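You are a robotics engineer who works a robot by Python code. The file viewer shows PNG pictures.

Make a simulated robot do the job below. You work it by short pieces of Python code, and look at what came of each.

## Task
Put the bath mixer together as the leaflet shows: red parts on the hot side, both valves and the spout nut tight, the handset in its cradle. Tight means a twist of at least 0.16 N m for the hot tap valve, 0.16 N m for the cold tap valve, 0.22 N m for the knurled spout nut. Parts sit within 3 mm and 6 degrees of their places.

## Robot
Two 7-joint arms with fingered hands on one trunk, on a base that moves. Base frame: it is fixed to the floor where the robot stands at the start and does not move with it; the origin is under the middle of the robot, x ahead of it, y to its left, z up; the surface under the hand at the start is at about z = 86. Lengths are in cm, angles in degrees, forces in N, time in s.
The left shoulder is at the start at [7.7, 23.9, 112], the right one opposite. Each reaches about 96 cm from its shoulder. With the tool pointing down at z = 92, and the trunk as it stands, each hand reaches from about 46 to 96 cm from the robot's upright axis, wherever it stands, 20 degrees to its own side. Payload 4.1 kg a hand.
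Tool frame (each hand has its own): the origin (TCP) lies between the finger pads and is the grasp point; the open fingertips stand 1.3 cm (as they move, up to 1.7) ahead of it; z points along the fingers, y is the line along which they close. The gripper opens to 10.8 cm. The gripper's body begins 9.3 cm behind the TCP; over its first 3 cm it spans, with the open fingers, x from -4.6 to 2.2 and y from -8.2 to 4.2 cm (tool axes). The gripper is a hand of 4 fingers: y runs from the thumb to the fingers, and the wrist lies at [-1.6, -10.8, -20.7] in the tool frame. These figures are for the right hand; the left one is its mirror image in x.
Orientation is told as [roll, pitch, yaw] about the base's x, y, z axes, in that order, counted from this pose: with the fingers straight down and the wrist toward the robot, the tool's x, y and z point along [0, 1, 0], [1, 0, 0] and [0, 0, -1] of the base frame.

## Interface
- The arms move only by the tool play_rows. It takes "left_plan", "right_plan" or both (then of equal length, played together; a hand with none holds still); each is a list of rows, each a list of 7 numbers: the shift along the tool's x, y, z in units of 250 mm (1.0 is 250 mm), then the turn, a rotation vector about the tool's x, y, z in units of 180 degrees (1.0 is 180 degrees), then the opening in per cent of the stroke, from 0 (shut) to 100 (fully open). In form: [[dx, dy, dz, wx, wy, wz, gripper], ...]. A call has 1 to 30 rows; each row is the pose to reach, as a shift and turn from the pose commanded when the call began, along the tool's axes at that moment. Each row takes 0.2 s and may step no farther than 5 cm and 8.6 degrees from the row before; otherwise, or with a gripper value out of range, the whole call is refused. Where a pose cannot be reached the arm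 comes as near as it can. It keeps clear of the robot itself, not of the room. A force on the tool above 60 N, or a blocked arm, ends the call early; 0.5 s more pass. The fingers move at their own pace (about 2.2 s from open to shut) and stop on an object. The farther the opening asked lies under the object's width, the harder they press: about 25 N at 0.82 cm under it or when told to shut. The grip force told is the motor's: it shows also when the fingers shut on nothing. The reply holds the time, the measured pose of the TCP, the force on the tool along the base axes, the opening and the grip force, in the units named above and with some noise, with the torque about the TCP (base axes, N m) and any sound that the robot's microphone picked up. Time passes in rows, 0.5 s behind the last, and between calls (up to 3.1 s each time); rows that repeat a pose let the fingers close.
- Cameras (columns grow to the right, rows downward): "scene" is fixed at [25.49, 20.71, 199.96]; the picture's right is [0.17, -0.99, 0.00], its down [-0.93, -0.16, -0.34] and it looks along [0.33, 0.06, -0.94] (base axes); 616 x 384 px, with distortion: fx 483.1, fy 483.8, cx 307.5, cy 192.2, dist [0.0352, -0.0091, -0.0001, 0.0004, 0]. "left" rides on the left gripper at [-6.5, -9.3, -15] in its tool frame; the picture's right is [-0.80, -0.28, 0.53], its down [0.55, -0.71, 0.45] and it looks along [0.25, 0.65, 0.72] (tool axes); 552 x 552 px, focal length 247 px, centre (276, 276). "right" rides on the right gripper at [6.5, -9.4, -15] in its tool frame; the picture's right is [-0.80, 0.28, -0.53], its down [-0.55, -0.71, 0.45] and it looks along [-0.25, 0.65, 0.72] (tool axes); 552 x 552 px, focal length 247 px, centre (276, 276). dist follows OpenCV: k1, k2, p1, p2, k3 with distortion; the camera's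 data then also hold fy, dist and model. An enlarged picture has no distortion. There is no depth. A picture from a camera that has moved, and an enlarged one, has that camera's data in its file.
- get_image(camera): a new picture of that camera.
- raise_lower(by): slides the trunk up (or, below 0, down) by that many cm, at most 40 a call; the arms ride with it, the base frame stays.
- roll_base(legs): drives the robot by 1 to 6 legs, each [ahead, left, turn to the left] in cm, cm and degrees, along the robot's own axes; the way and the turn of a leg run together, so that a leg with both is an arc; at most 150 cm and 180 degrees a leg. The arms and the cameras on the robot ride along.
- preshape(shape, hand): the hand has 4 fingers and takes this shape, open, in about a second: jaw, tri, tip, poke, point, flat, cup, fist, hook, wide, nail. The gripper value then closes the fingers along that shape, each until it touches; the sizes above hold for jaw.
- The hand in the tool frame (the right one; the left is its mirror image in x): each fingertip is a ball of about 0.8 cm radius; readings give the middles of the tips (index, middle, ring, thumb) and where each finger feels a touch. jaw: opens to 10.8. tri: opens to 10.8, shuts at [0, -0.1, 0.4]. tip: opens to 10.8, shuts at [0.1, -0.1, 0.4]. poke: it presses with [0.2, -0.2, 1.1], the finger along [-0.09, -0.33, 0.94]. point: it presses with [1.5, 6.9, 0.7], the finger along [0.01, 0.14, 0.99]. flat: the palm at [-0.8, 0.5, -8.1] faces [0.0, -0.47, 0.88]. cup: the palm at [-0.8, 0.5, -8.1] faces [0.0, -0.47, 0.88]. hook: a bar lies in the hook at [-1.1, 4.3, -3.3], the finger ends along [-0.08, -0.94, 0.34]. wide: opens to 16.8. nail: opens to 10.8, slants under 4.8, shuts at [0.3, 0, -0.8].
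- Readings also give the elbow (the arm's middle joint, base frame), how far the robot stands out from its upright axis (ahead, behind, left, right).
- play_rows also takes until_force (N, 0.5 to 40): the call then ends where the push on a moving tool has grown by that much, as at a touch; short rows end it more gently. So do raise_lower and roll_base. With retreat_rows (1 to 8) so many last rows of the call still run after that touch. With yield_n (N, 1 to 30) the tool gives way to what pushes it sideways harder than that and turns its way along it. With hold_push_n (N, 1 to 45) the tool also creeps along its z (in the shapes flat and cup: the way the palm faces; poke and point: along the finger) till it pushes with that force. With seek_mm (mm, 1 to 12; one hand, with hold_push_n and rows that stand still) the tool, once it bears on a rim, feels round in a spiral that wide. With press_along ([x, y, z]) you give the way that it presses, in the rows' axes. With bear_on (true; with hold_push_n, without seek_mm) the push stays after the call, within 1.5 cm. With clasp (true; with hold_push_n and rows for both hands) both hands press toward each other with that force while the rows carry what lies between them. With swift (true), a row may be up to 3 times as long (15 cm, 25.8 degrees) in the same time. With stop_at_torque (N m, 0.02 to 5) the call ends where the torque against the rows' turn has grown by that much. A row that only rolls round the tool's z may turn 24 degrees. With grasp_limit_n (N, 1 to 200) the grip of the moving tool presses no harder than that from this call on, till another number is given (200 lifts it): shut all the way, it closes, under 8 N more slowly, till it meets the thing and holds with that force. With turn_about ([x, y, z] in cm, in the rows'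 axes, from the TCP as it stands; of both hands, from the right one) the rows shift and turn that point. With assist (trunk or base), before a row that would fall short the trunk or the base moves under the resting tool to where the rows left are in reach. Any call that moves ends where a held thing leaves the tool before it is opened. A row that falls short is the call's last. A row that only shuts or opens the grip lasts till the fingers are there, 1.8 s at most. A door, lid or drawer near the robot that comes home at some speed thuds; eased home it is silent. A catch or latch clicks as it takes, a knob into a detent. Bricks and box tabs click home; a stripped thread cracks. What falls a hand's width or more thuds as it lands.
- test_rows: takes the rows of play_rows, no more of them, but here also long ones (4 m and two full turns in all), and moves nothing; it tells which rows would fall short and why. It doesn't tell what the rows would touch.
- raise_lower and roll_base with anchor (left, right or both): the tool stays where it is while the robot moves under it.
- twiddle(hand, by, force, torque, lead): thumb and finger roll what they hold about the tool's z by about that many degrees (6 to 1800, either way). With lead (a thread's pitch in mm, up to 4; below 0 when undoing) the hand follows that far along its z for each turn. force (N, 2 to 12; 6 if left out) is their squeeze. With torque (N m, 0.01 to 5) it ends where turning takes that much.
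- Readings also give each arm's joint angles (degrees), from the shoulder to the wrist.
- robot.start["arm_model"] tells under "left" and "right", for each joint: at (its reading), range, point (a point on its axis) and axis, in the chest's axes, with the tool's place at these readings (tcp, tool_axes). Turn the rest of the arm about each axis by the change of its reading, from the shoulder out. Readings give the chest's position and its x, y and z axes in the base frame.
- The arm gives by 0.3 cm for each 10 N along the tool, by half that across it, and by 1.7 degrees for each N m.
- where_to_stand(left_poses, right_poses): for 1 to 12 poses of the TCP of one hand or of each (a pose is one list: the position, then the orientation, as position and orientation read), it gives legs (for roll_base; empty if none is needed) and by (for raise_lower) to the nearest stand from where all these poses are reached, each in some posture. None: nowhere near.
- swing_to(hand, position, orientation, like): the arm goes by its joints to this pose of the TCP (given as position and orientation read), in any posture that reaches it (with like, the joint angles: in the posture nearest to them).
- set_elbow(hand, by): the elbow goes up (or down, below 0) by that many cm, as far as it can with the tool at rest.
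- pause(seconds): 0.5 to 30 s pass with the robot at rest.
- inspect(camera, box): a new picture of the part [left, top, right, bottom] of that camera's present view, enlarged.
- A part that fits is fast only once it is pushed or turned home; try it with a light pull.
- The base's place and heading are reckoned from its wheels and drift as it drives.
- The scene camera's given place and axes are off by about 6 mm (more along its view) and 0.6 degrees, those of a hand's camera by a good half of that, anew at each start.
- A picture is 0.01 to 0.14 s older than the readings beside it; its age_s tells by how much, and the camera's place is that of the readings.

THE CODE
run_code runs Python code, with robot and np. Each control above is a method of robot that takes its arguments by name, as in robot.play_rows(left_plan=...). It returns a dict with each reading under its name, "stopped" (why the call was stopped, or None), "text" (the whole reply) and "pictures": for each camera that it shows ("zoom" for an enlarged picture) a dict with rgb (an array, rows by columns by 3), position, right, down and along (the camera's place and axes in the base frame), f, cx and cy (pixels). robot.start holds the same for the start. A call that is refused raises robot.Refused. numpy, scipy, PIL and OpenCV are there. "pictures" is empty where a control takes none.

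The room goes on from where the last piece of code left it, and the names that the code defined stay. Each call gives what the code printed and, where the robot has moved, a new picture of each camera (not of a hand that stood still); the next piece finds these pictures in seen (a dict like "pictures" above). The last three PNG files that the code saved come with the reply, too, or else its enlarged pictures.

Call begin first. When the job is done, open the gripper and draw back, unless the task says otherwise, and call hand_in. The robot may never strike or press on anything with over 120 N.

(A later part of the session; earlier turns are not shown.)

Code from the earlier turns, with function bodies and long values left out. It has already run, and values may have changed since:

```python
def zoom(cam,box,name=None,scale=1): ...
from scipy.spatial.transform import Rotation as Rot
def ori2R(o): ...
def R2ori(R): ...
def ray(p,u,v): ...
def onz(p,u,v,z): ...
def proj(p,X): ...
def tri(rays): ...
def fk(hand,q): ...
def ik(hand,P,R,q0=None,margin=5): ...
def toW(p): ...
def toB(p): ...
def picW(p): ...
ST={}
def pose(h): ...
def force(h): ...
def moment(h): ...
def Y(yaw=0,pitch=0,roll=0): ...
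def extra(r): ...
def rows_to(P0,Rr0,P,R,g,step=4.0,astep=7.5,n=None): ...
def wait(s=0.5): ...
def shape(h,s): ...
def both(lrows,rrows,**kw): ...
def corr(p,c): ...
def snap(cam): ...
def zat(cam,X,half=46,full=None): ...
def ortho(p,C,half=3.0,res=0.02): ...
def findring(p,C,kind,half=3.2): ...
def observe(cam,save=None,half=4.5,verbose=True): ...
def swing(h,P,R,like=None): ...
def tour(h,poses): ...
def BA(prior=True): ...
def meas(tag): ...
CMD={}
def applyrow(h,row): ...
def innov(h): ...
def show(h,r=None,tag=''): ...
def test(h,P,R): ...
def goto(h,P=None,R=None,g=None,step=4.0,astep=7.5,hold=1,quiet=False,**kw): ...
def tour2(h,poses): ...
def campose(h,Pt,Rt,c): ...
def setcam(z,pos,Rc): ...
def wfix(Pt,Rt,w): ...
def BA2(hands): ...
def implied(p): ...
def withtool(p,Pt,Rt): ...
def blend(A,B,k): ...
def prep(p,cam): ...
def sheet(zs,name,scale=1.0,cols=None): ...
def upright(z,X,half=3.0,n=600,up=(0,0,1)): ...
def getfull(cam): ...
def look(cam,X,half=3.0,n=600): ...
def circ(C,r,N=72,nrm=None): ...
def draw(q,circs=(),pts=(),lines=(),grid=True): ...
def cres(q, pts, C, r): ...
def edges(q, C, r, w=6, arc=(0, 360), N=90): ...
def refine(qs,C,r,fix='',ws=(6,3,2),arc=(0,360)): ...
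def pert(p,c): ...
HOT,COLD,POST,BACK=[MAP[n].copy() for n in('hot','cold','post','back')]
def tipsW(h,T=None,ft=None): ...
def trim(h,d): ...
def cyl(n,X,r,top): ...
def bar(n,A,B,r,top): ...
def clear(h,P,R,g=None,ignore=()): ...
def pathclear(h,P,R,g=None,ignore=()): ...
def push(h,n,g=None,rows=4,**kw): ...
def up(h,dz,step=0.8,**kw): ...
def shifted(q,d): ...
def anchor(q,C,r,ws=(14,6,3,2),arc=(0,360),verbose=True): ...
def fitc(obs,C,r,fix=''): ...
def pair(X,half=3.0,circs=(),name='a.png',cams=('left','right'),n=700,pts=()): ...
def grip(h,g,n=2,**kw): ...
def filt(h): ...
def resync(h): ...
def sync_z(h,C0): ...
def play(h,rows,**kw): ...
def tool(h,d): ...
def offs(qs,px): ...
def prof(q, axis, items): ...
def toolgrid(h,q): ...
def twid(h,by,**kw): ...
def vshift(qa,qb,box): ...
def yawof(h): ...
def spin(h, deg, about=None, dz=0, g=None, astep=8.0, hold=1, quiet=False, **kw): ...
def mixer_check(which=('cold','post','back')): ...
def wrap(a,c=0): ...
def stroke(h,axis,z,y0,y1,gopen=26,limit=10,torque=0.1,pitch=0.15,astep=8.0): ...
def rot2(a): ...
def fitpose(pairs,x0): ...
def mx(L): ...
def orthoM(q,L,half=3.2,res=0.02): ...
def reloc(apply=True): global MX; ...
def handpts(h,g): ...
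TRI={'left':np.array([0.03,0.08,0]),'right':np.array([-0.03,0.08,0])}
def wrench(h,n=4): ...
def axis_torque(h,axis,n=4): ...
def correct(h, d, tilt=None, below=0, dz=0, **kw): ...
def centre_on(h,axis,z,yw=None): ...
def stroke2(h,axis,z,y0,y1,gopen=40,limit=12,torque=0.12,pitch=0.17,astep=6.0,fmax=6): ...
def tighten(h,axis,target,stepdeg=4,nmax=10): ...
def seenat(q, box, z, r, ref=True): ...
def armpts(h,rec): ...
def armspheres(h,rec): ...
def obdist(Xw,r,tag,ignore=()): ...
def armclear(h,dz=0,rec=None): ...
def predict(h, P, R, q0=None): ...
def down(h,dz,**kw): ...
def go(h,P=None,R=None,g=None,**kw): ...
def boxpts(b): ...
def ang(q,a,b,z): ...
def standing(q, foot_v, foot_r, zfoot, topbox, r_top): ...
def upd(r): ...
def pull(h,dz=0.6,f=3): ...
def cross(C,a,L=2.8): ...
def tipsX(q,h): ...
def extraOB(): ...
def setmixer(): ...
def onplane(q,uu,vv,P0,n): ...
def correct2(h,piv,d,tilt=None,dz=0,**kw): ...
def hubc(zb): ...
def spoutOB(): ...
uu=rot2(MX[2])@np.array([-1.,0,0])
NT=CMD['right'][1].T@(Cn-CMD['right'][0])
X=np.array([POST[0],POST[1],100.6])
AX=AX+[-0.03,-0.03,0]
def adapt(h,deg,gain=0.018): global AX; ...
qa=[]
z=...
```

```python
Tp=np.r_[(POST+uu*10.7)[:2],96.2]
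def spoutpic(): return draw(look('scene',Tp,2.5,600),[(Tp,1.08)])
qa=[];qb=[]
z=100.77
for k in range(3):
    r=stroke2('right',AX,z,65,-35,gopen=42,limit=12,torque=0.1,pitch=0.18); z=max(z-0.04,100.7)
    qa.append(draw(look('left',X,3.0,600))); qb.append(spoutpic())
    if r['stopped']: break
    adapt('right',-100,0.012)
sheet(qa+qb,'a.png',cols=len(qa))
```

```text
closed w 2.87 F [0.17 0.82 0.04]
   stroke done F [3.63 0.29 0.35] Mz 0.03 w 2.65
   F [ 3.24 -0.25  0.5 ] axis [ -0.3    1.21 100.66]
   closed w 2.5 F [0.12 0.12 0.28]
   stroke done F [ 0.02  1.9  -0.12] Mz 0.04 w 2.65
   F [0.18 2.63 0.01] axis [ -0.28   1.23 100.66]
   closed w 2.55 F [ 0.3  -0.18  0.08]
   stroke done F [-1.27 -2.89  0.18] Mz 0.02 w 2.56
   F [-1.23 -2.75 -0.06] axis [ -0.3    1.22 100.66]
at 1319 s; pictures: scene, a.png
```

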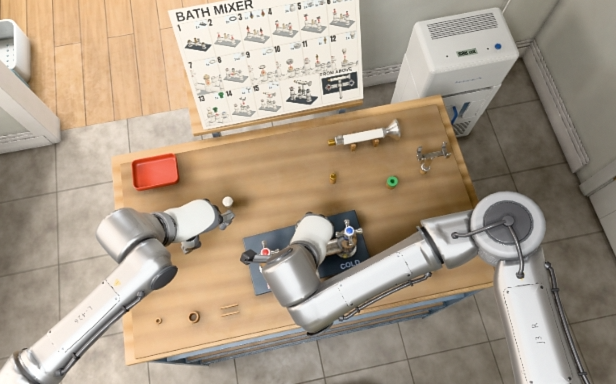

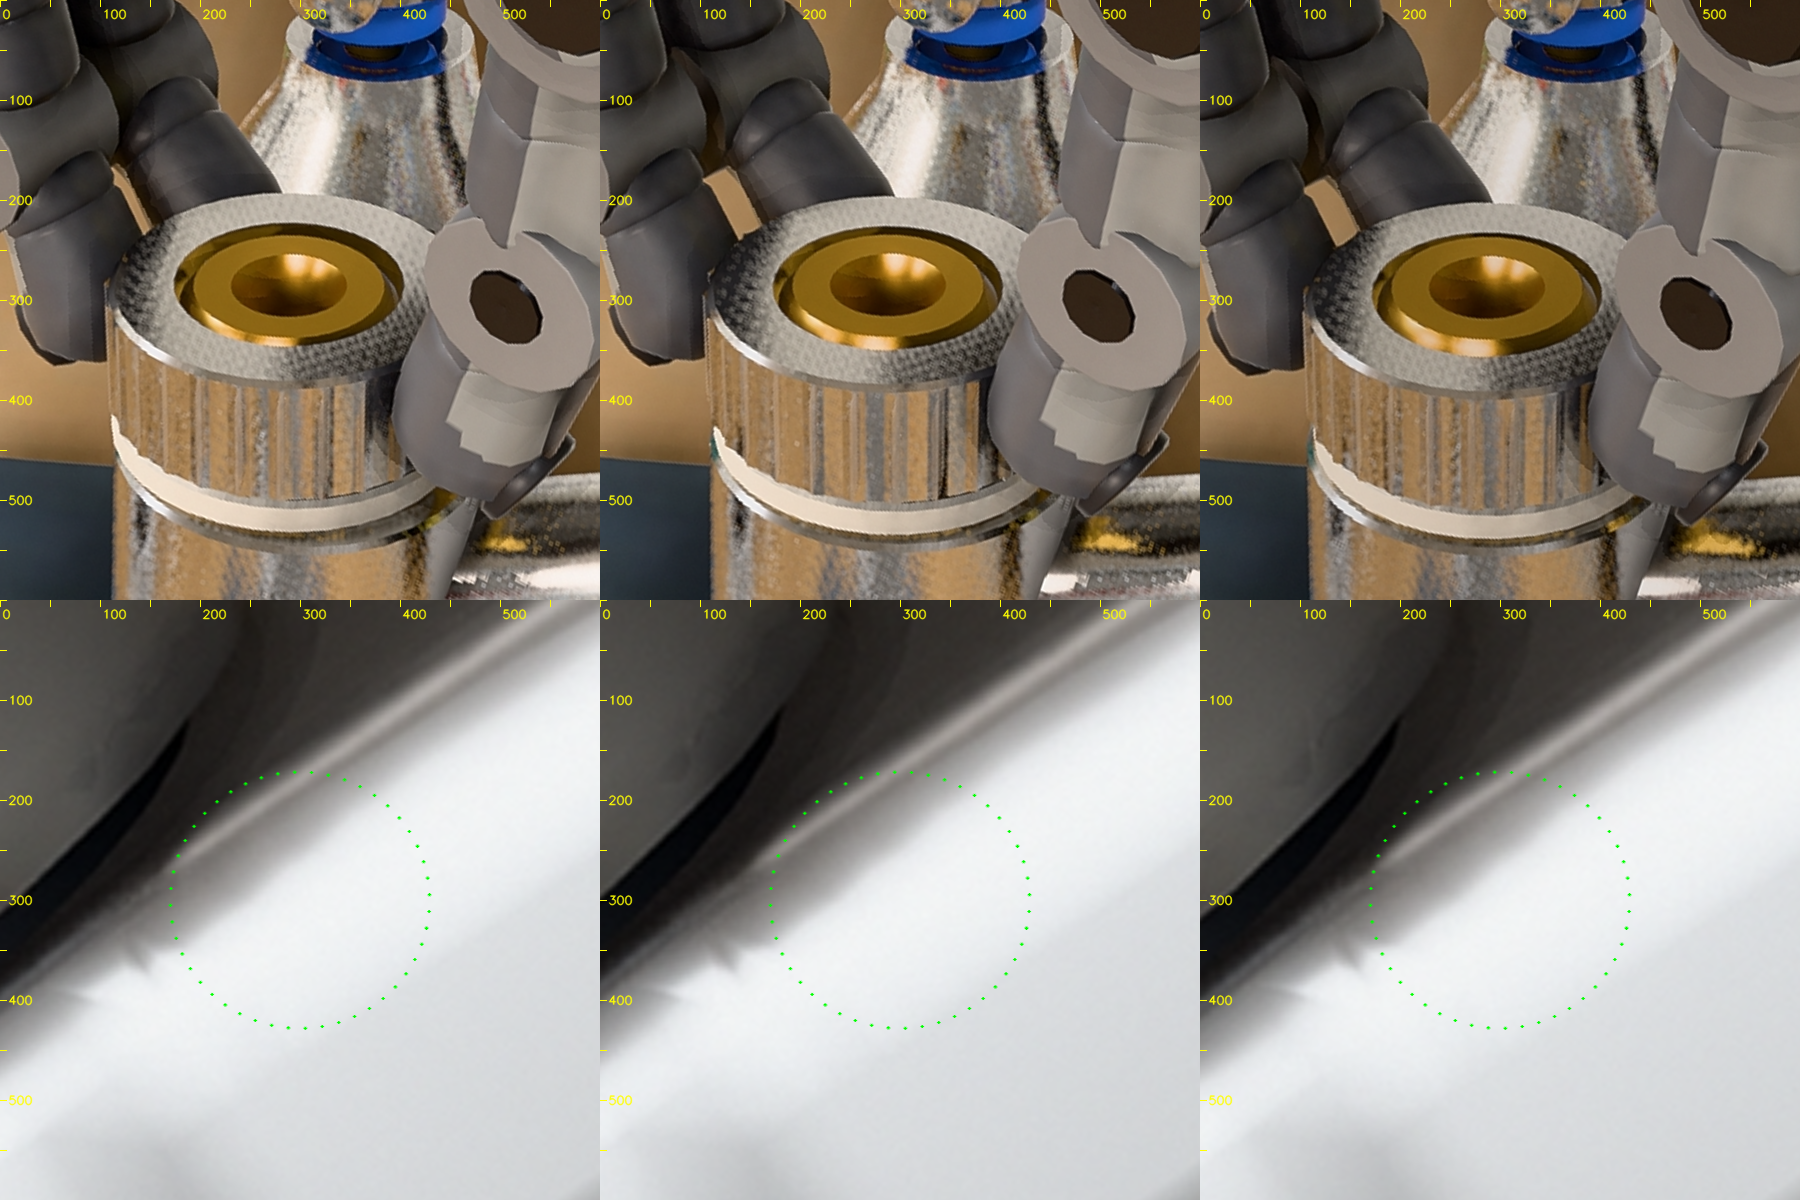

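```python
play('right',[[0,0,0,0,0,0,42]]); centre_on('right',AX,100.72)
spin('right',65-yawof('right'),about=AX,quiet=True,until_force=4)
reloc()
qa=[spoutpic(),draw(look('left',Tp,2.5,600),[(Tp,1.08)]),draw(look('right',Tp,2.5,600),[(Tp,1.08)])]
sheet(qa,'a.png')
```

```text
mark H moved [0.008, 0.011] 1.0
  mark C hidden 0.54
at 1325 s; pictures: scene, right, a.png
```

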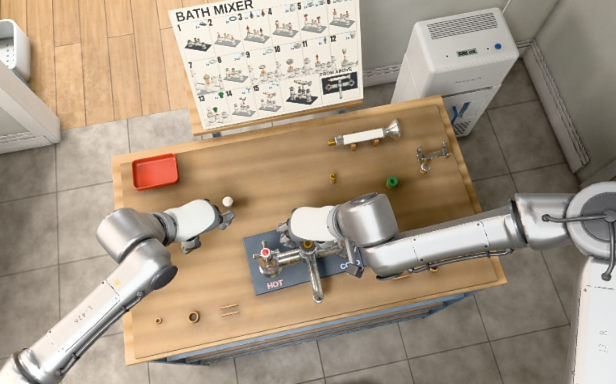

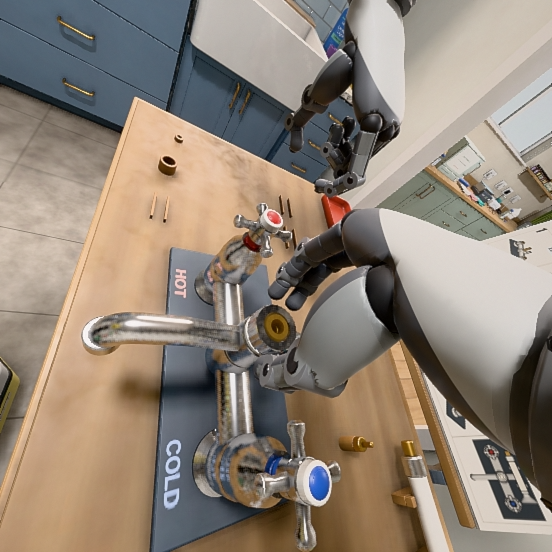

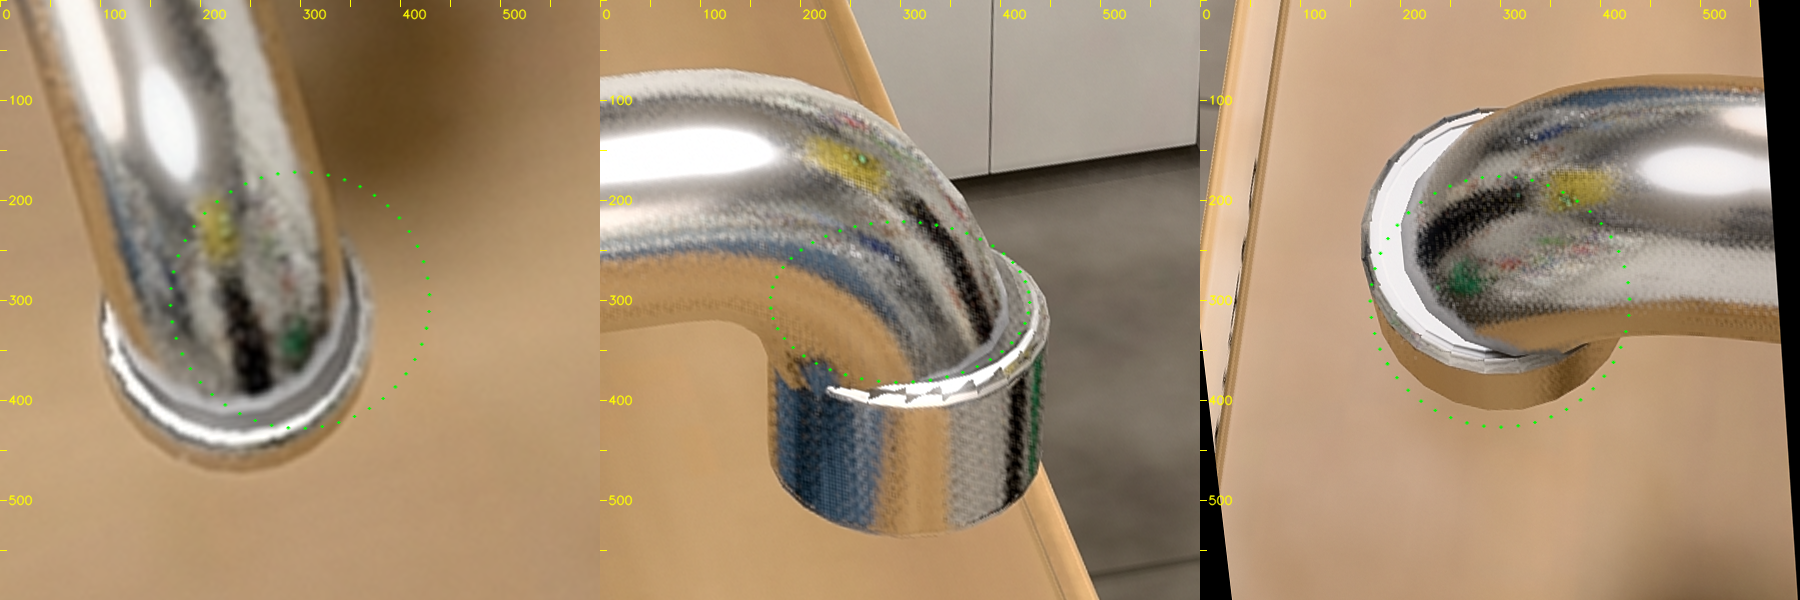

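```python
def tiltR(yaw,th):
    R0=Y(yaw); return R0@Rot.from_euler('x',-th,degrees=True).as_matrix()
R=tiltR(-75,35); print(R)
go('left',[-4,25,104],Y(-62),quiet=True)
shape('left','poke'); tipL=np.mean([ (wait(),ST['left_fingertips'][0])[1] for i in range(4)],0); print(tipL)
nl=np.array([uu[1],-uu[0],0]); print(nl)
ball=np.r_[(POST+uu*8.6+nl*1.75)[:2],98.15]
P=ball-R@tipL; print(P)
print(test('left',P+nl*8+[0,0,1],R))
rec,e=predict('left',P,R); print(e,armclear('left',rec=rec)[:3],np.round(rec['left_joint angles']))
print(clear('left',P,R,0,ignore=('spout',)))
```

```text
[[ 0.97  0.21  0.15]
 [ 0.26 -0.79 -0.55]
 [ 0.    0.57 -0.82]]
[-0.22  0.08  0.28]
[-0.06  1.    0.  ]
[-8.82  2.78 98.33]
every row is in reach
left fingertips at the last pose, as now bent (base frame): [[38.6, 31.5, 99.1], [37.5, 35.0, 103.2], [38.4, 36.7, 103.7], [36.5, 33.7, 102.7]]
1.7297818706377683e-12 [(11.59, 'hot', 'housing'), (16.48, 'body', 'housing')] [ 33.  54. -52. 130.  67. -24.  -9.]
[(3.67, 'hot', 'palm'), (3.74, 'post', 'fing'), (4.21, 'body', 'fing')]
at 1329 s; pictures: scene, left
```

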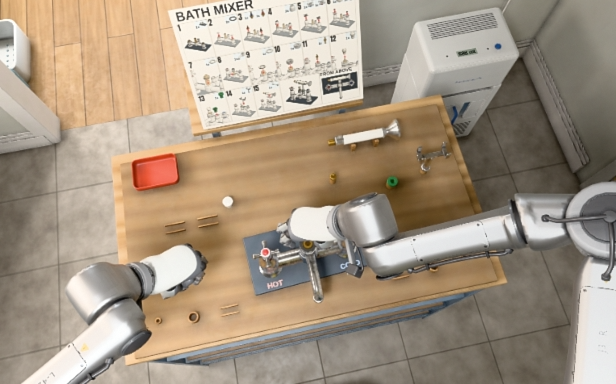

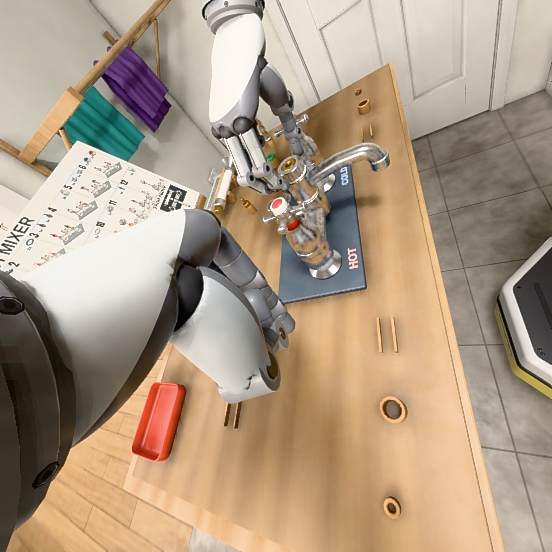

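```python
go('left',[-13,21,103],R,quiet=True)
go('left',[-12,10,100],R,quiet=True)
go('left',P+nl*2.0,R,step=1.0,ignore=('spout',),until_force=2)
Xs=np.r_[(POST+uu*8.6)[:2],98.15]
qs=[look(c,Xs+nl*1.5,5,600) for c in('scene','left','right')]
sheet([draw(q,[(Tp,1.08)],[Xs]) for q in qs],'a.png')
```

```text
L cmd [-8.96  4.77 98.33] [ -0. -35. -75.] rd-cmd [-0.18 -0.06 -0.02] [-0.2  0.   0. ] F [-0.4 -0.7 -0.8] M [-0.04  0.04  0.  ] w 0.01 gf 0.1 t 1336.2
at 1336 s; pictures: scene, left, a.png
```

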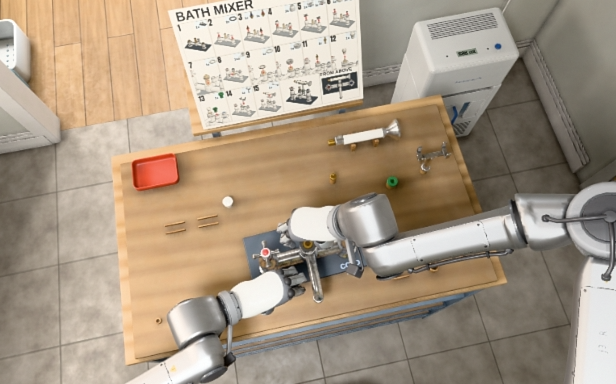

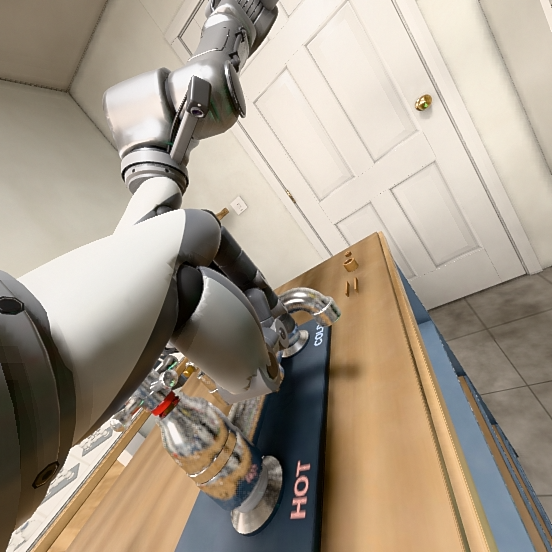

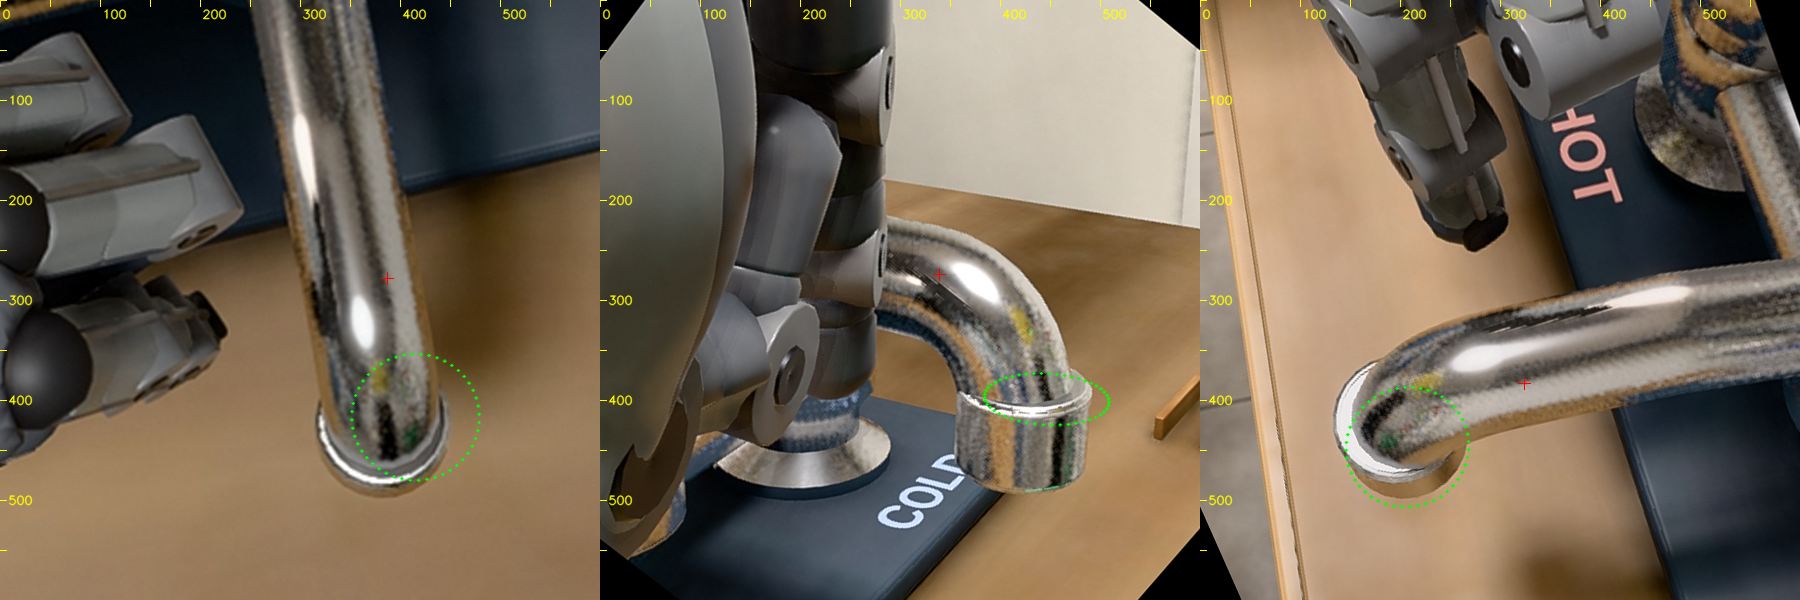

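```python
r=goto('left',P-nl*0.05,R,step=0.1,until_force=3.5,hold=2)
sheet([spoutpic(),draw(look('right',Xs,4,600),[(Tp,1.08)],[Xs])],'a.png')
```

```text
L cmd [-8.82  2.73 98.33] [ -0. -35. -75.] rd-cmd [-0.01 -0.03 -0.07] [-0.2  0.   0. ] F [ 0.  -0.2 -0.4] M [0.   0.01 0.01] w 0.01 gf 0.1 t 1341.3 >> left_mean force: [0.1, 0.0, 0.27]
at 1341 s; pictures: scene, left, a.png
```

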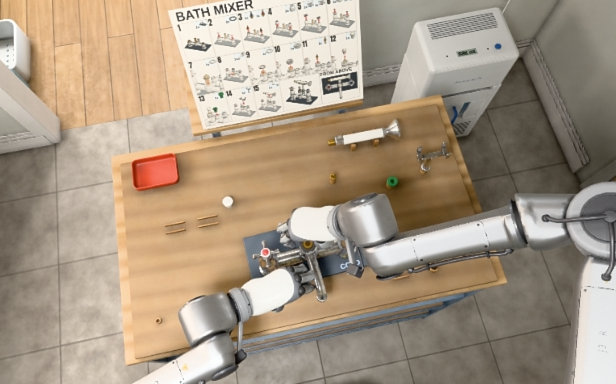

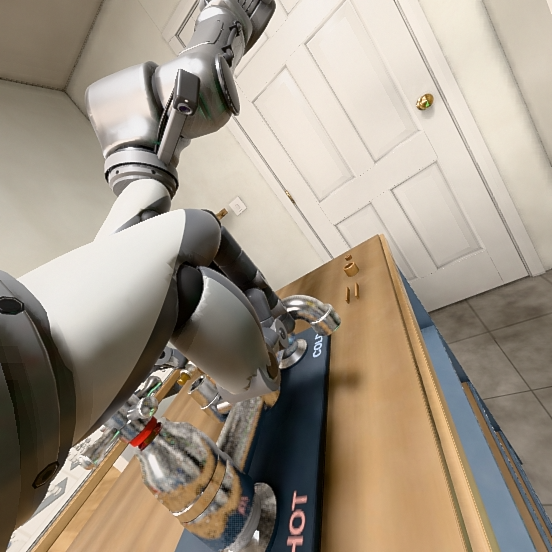

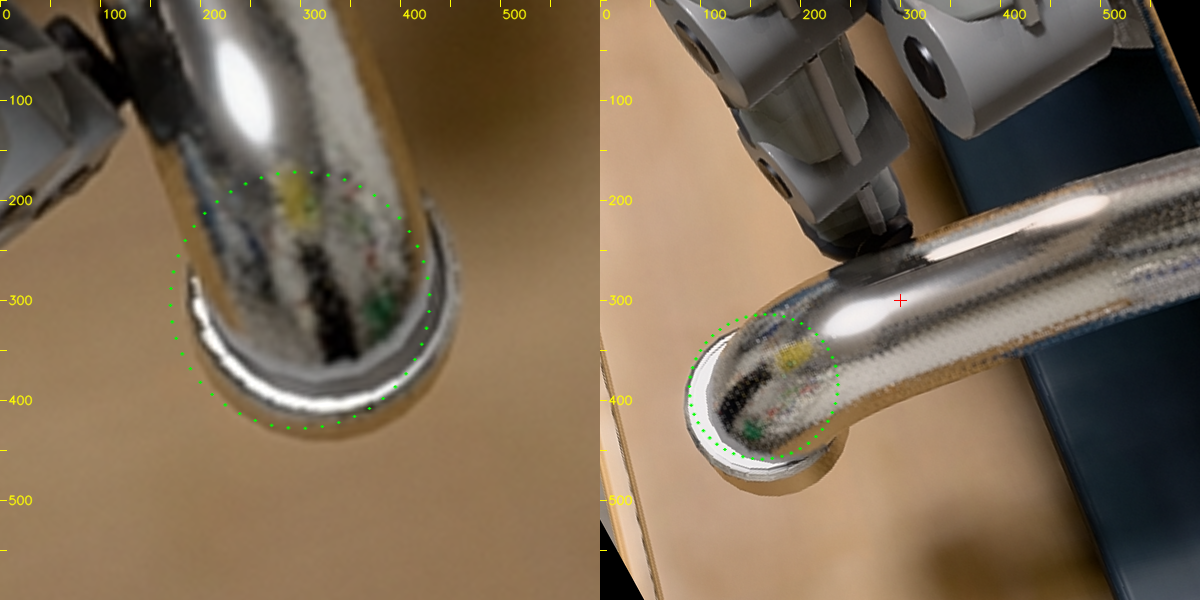

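```python
for k in range(4):
    r=stroke2('right',AX,100.72,70,28,gopen=42,limit=22,torque=0.12,pitch=0.1,astep=4)
    print('  T',axis_torque('right',AX),'left F',force('left'))
    if r['stopped']: break
sheet([spoutpic(),draw(look('right',X,3,600))],'a.png')
```

```text
closed w 2.69 F [0.37 0.1  0.37]
   stroke done F [ 2.67 -0.89 -0.28] Mz 0.05 w 2.38
  T (array([ 2.89, -0.53,  0.04]), np.float64(0.006604348473454786)) left F [-0.17  0.39  0.5 ]
   closed w 2.87 F [ 0.3  -0.16  0.19]
   stroke done F [-0.19 -2.72 -0.24] Mz 0.05 w 2.41
  T (array([-0.92, -2.23,  0.02]), np.float64(0.038705071536917206)) left F [ 0.3  -0.33  0.6 ]
   closed w 2.61 F [0.07 0.19 0.11]
spin R cmd [ -0.17   1.26 100.77] [ 0.   0.2 28.5] rd-cmd [0. 0. 0.] [0. 0. 0.] F [0.2 0.  0.1] M [ 0.01 -0.04  0.15] w 2.27 gf 22.4 t 1370.1 >> left_touch: [[-0.54, 0.62, 0.77], -, -, -] | right_touch: [[0.83, 1.6, 0.59], [-0.63, 1.52, 0.39], -, [-0.12, -1.78, 0.35]] | stopped in row 12 (right hand): the torque grew by the amount asked; the commanded pose is now the measured one
  T (array([-0.03, -0.94,  0.04]), np.float64(0.10871891282725006)) left F [ 0.14  2.84 -0.1 ]
at 1372 s; pictures: scene, right, a.png
```

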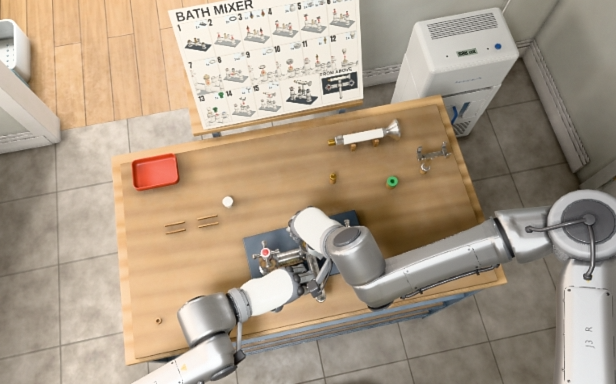

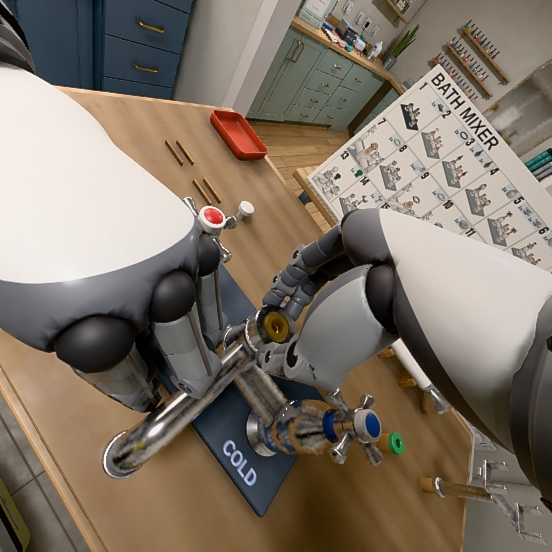

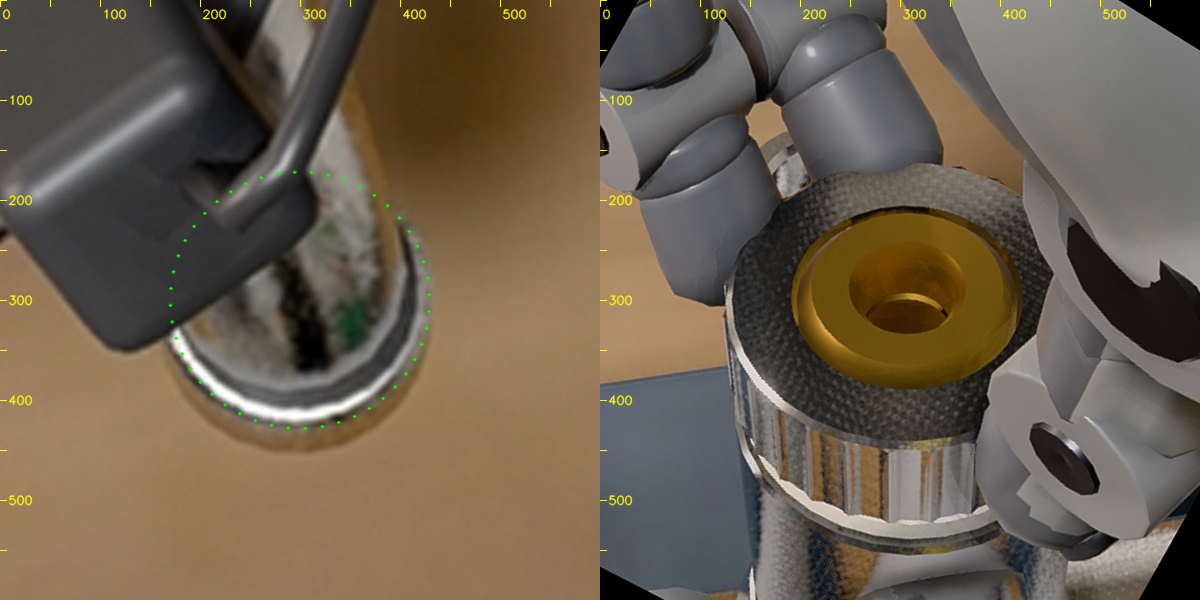

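```python
def both_w():
    Fl,Ml=wrench('left',4); Fr,T=axis_torque('right',AX,4); print('  left F',Fl,'-> spout torque %.3f'%(Fl@nl*0.086),'| right F',Fr,'T %.3f'%T,'yaw %.1f'%yawof('right'))
    return T
both_w(); both_w()
```

```text
left F [-0.73  2.51 -0.85] -> spout torque 0.220 | right F [ 0.06 -1.59  0.21] T 0.108 yaw 28.5
  left F [-1.17  3.25 -1.27] -> spout torque 0.286 | right F [-0.43 -1.57 -0.17] T 0.133 yaw 28.5
at 1380 s; pictures: scene
```

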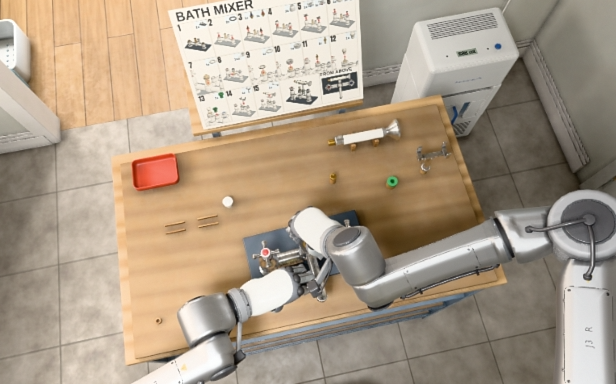

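```python
goto('left',CMD['left'][0]+nl*0.12,hold=2,quiet=True)
both_w()
play('right',[[0,0,0,0,0,0,42]]); centre_on('right',AX,100.72)
spin('right',72-yawof('right'),about=AX,quiet=True,until_force=4); centre_on('right',AX,100.70)
qa=[spoutpic()]
play('right',[[0,0,0,0,0,0,0]]*3,grasp_limit_n=25)
both_w()
for k in range(8):
    r=spin('right',-3,about=AX,astep=1.0,hold=1,quiet=True,until_force=6)
    T=both_w()
    if T>0.2 or r['stopped']: break
qa+=[spoutpic(),draw(look('right',X,3,600))]
sheet(qa,'a.png')
```

```text
left F [-0.14  2.   -0.86] -> spout torque 0.172 | right F [-0.37 -0.61 -0.13] T 0.092 yaw 28.5
  left F [-0.08  0.51 -0.24] -> spout torque 0.045 | right F [-0.49 -0.1   0.38] T -0.057 yaw 72.0
  left F [ 0.14 -0.19 -0.09] -> spout torque -0.017 | right F [2.03 0.65 1.3 ] T 0.041 yaw 69.0
  left F [0.02 0.   0.04] -> spout torque 0.000 | right F [ 3.5  -0.03  1.76] T 0.026 yaw 66.0
  left F [ 0.11 -0.12  0.06] -> spout torque -0.011 | right F [ 3.06 -0.5   2.5 ] T 0.141 yaw 63.0
  left F [ 0.01 -0.01  0.09] -> spout torque -0.001 | right F [ 2.95 -0.36  1.75] T 0.062 yaw 60.0
  left F [0.12 0.   0.12] -> spout torque -0.000 | right F [3.82 0.47 1.16] T 0.135 yaw 57.0
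  left F [-0.1  -0.06 -0.03] -> spout torque -0.005 | right F [3.68 0.42 0.44] T 0.140 yaw 54.0
  left F [-0.06  0.2  -0.07] -> spout torque 0.017 | right F [3.34 0.38 0.39] T 0.148 yaw 51.0
  left F [-0.03  0.16 -0.01] -> spout torque 0.014 | right F [3.33 0.07 0.81] T 0.088 yaw 48.0
at 1439 s; pictures: scene, right, a.png
```

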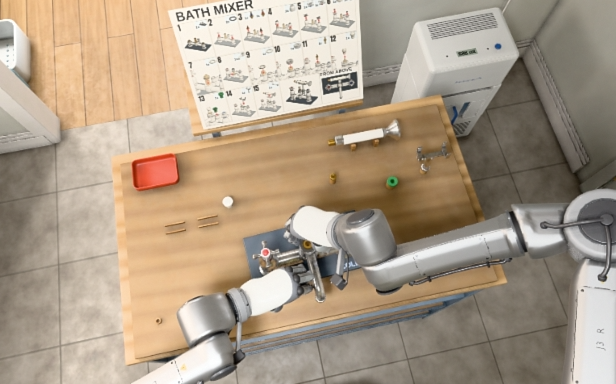

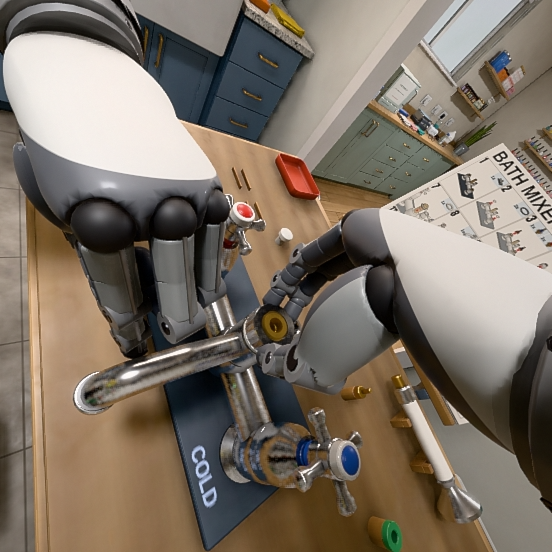

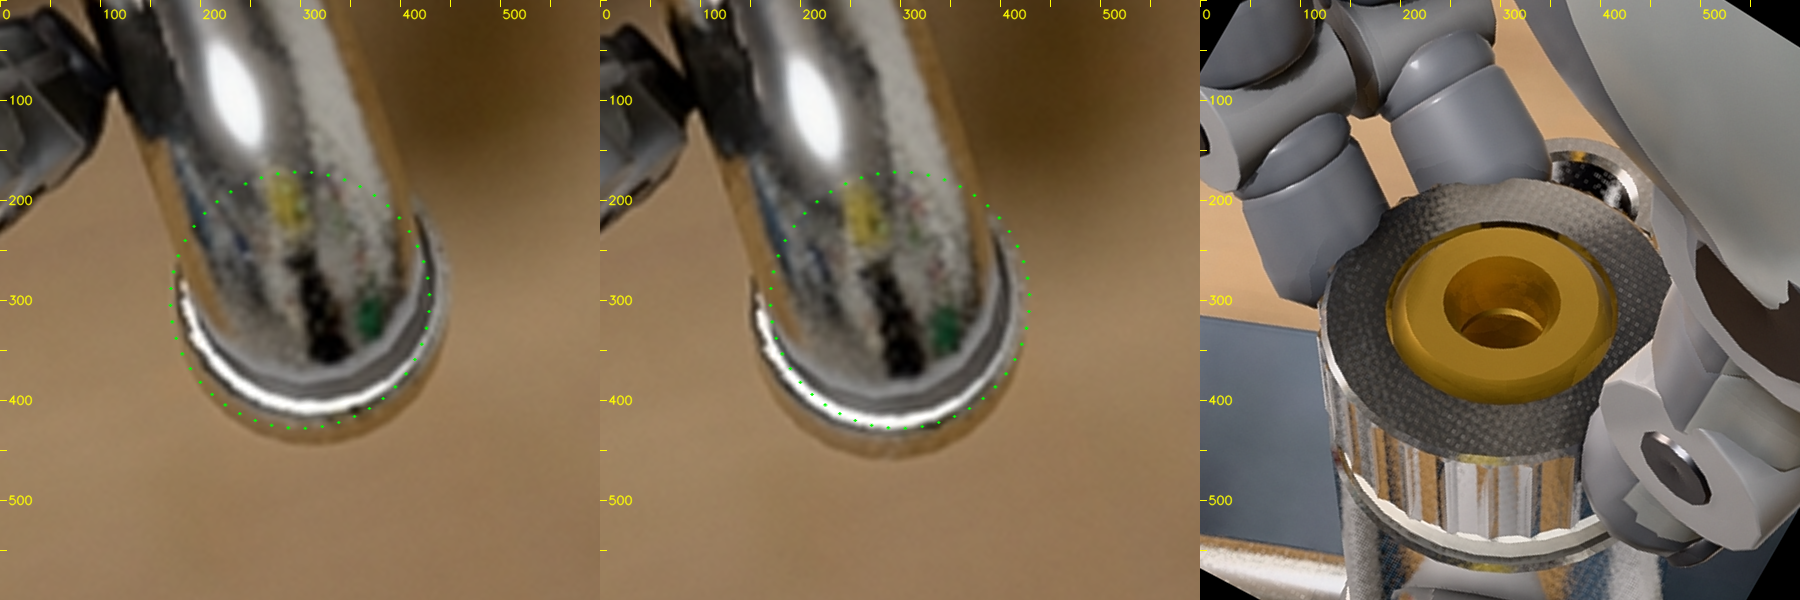

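```python
def nutpic(): 
    return draw(look('right',CMD['right'][0]+tool('right',[0.08,-0.15,0.4]),2.2,600))
qa=[nutpic()]
for k in range(3):
    r=spin('right',-4,about=AX,astep=1.0,hold=1,quiet=True,until_force=6)
    Fr,T=axis_torque('right',AX,8); print('yaw %.1f'%yawof('right'),Fr,'T %.3f'%T,ST['right_touch'] if 'right_touch' in ST else '',ST['right_grip_force'],'left',force('left'))
    if k!=1: qa.append(nutpic())
    if T>0.25 or r['stopped']: break
sheet(qa,'a.png')
```

```text
yaw 44.0 [ 3.13 -2.19  0.88] T 0.146 [[1.04, 1.44, 0.4], [-0.6, 1.26, 0.42], None, [-0.06, -1.78, 0.27]] 25.0 left [-0.1   0.57  0.7 ]
yaw 40.0 [ 2.49 -2.58  1.08] T 0.207 [[0.76, 1.58, 0.43], [-0.61, 1.28, 0.37], None, [-0.15, -1.83, 0.31]] 25.3 left [-2.33  2.84  0.6 ]
yaw 36.0 [ 2.15 -2.55  0.83] T 0.140 [[0.92, 1.49, 0.4], [-0.57, 1.25, 0.44], None, [0.05, -1.86, 0.34]] 24.7 left [-1.21  3.79 -0.3 ]
at 1456 s; pictures: scene, right, a.png
```

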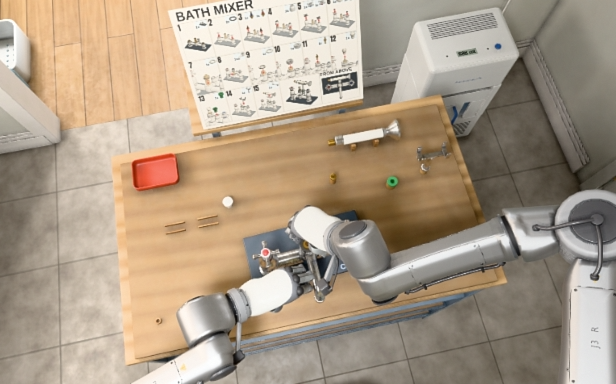

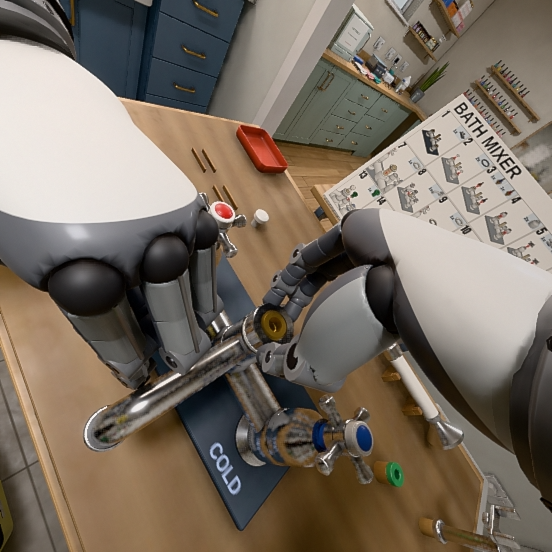

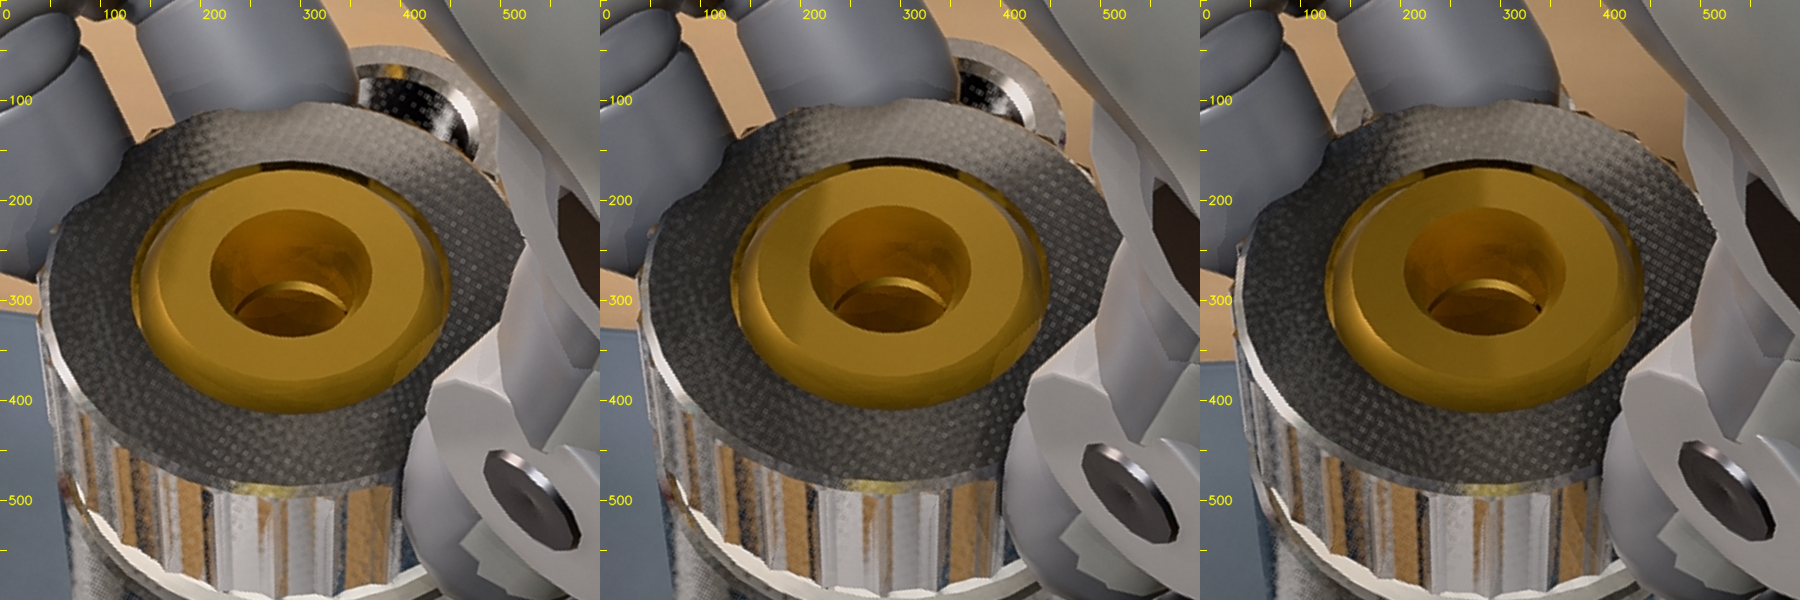

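```python
play('right',[[0,0,0,0,0,0,42]]); centre_on('right',AX,100.72)
spin('right',72-yawof('right'),about=AX,quiet=True,until_force=4); centre_on('right',AX,100.72)
print('left',wrench('left',3)[0]); qa=[spoutpic()]
play('right',[[0,0,0,0,0,0,0]]*3,grasp_limit_n=25)
print(axis_torque('right',AX,3))
r=spin('right',-42,about=AX,astep=1.5,hold=1,stop_at_torque=0.30,until_force=7)
print([ (round(float(axis_torque('right',AX,1)[1]),2)) for i in range(5)],'left',wrench('left',2)[0])
qa+=[spoutpic(),nutpic()]
sheet(qa,'a.png')
```

```text
left [ 0.1   2.36 -0.  ]
(array([ 2.49, -0.24,  0.16]), np.float64(9.77931474515849e-05))
spin R cmd [  0.23   1.19 100.66] [-0.2 -0.2 63. ] rd-cmd [0. 0. 0.] [0. 0. 0.] F [ 2.2 -0.7  0.4] M [0.05 0.01 0.25] w 2.15 gf 25.0 t 1468.4 >> left_touch: [[-0.57, 0.68, 0.61], -, -, -] | right_touch: [[0.82, 1.49, 0.42], [-0.69, 1.17, 0.4], -, [-0.06, -1.88, 0.2]] | stopped in row 7 (right hand): the torque grew by the amount asked; the commanded pose is now the measured one
[0.26, 0.26, 0.25, 0.2, 0.26] left [-0.84  3.66 -0.8 ]
at 1472 s; pictures: scene, right, a.png
```

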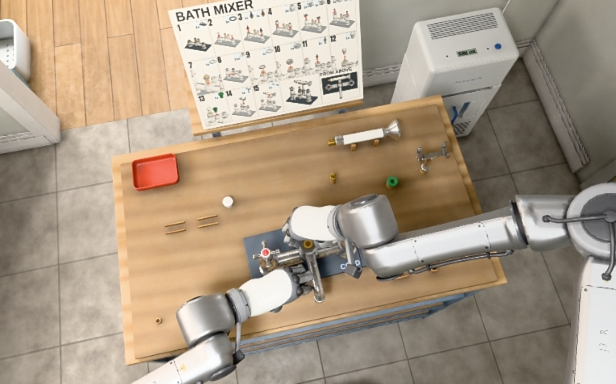

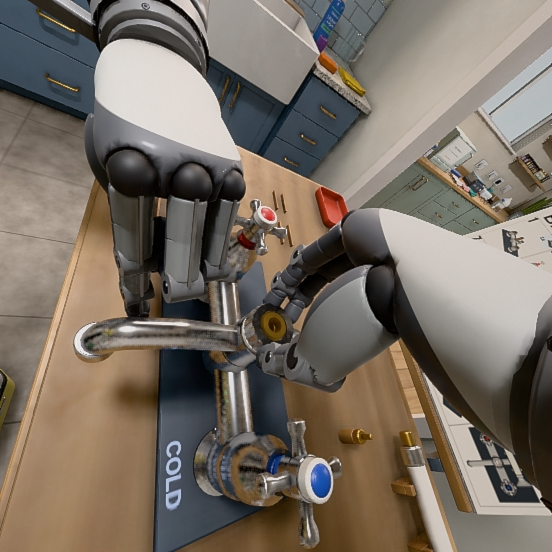

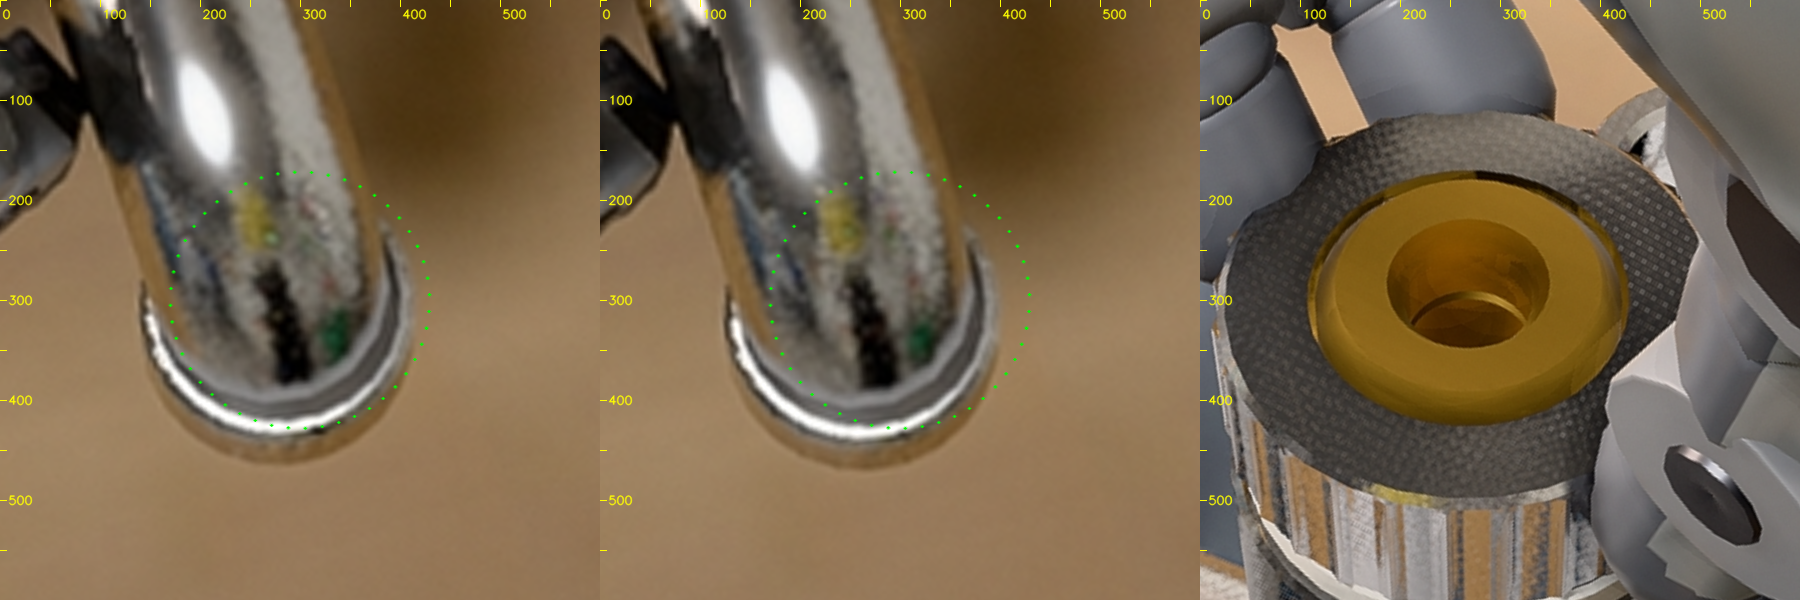

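```python
AXc=CMD['right'][0]+tool('right',[0.08,-0.25,0]); qa=[nutpic()]
for k in range(6):
    r=spin('right',-2,about=AXc,astep=1.0,hold=1,quiet=True,until_force=6)
    T0=moment('right')[2]
    Fr,T=axis_torque('right',AXc,3); print('yaw %.1f'%yawof('right'),Fr,'T0 %.2f T %.3f'%(T0,T),ST['right_grip_force'],ST['right_grip_width'],'left',force('left'))
    if T>0.385 or r['stopped']: break
qa+=[nutpic(),spoutpic()]
sheet(qa,'a.png')
```

```text
yaw 61.0 [ 1.75 -1.82 -0.12] T0 0.29 T 0.317 25.2 2.13 left [-1.51  4.13 -1.3 ]
yaw 59.0 [ 2.87 -2.28 -0.12] T0 0.38 T 0.354 24.8 2.13 left [-1.28  5.54 -2.3 ]
yaw 57.0 [ 2.9  -2.32  0.11] T0 0.41 T 0.357 24.7 2.12 left [-1.48  4.76 -1.2 ]
yaw 55.0 [ 3.9  -3.06  0.16] T0 0.35 T 0.337 25.3 2.12 left [-2.76  6.43 -1.8 ]
yaw 53.0 [ 5.07 -4.86  0.5 ] T0 0.35 T 0.332 25.0 2.1 left [-1.08  5.24 -2.  ]
yaw 51.0 [ 4.25 -5.41 -0.09] T0 0.36 T 0.342 24.8 2.09 left [-1.61  6.63 -1.6 ]
at 1488 s; pictures: scene, right, a.png
```

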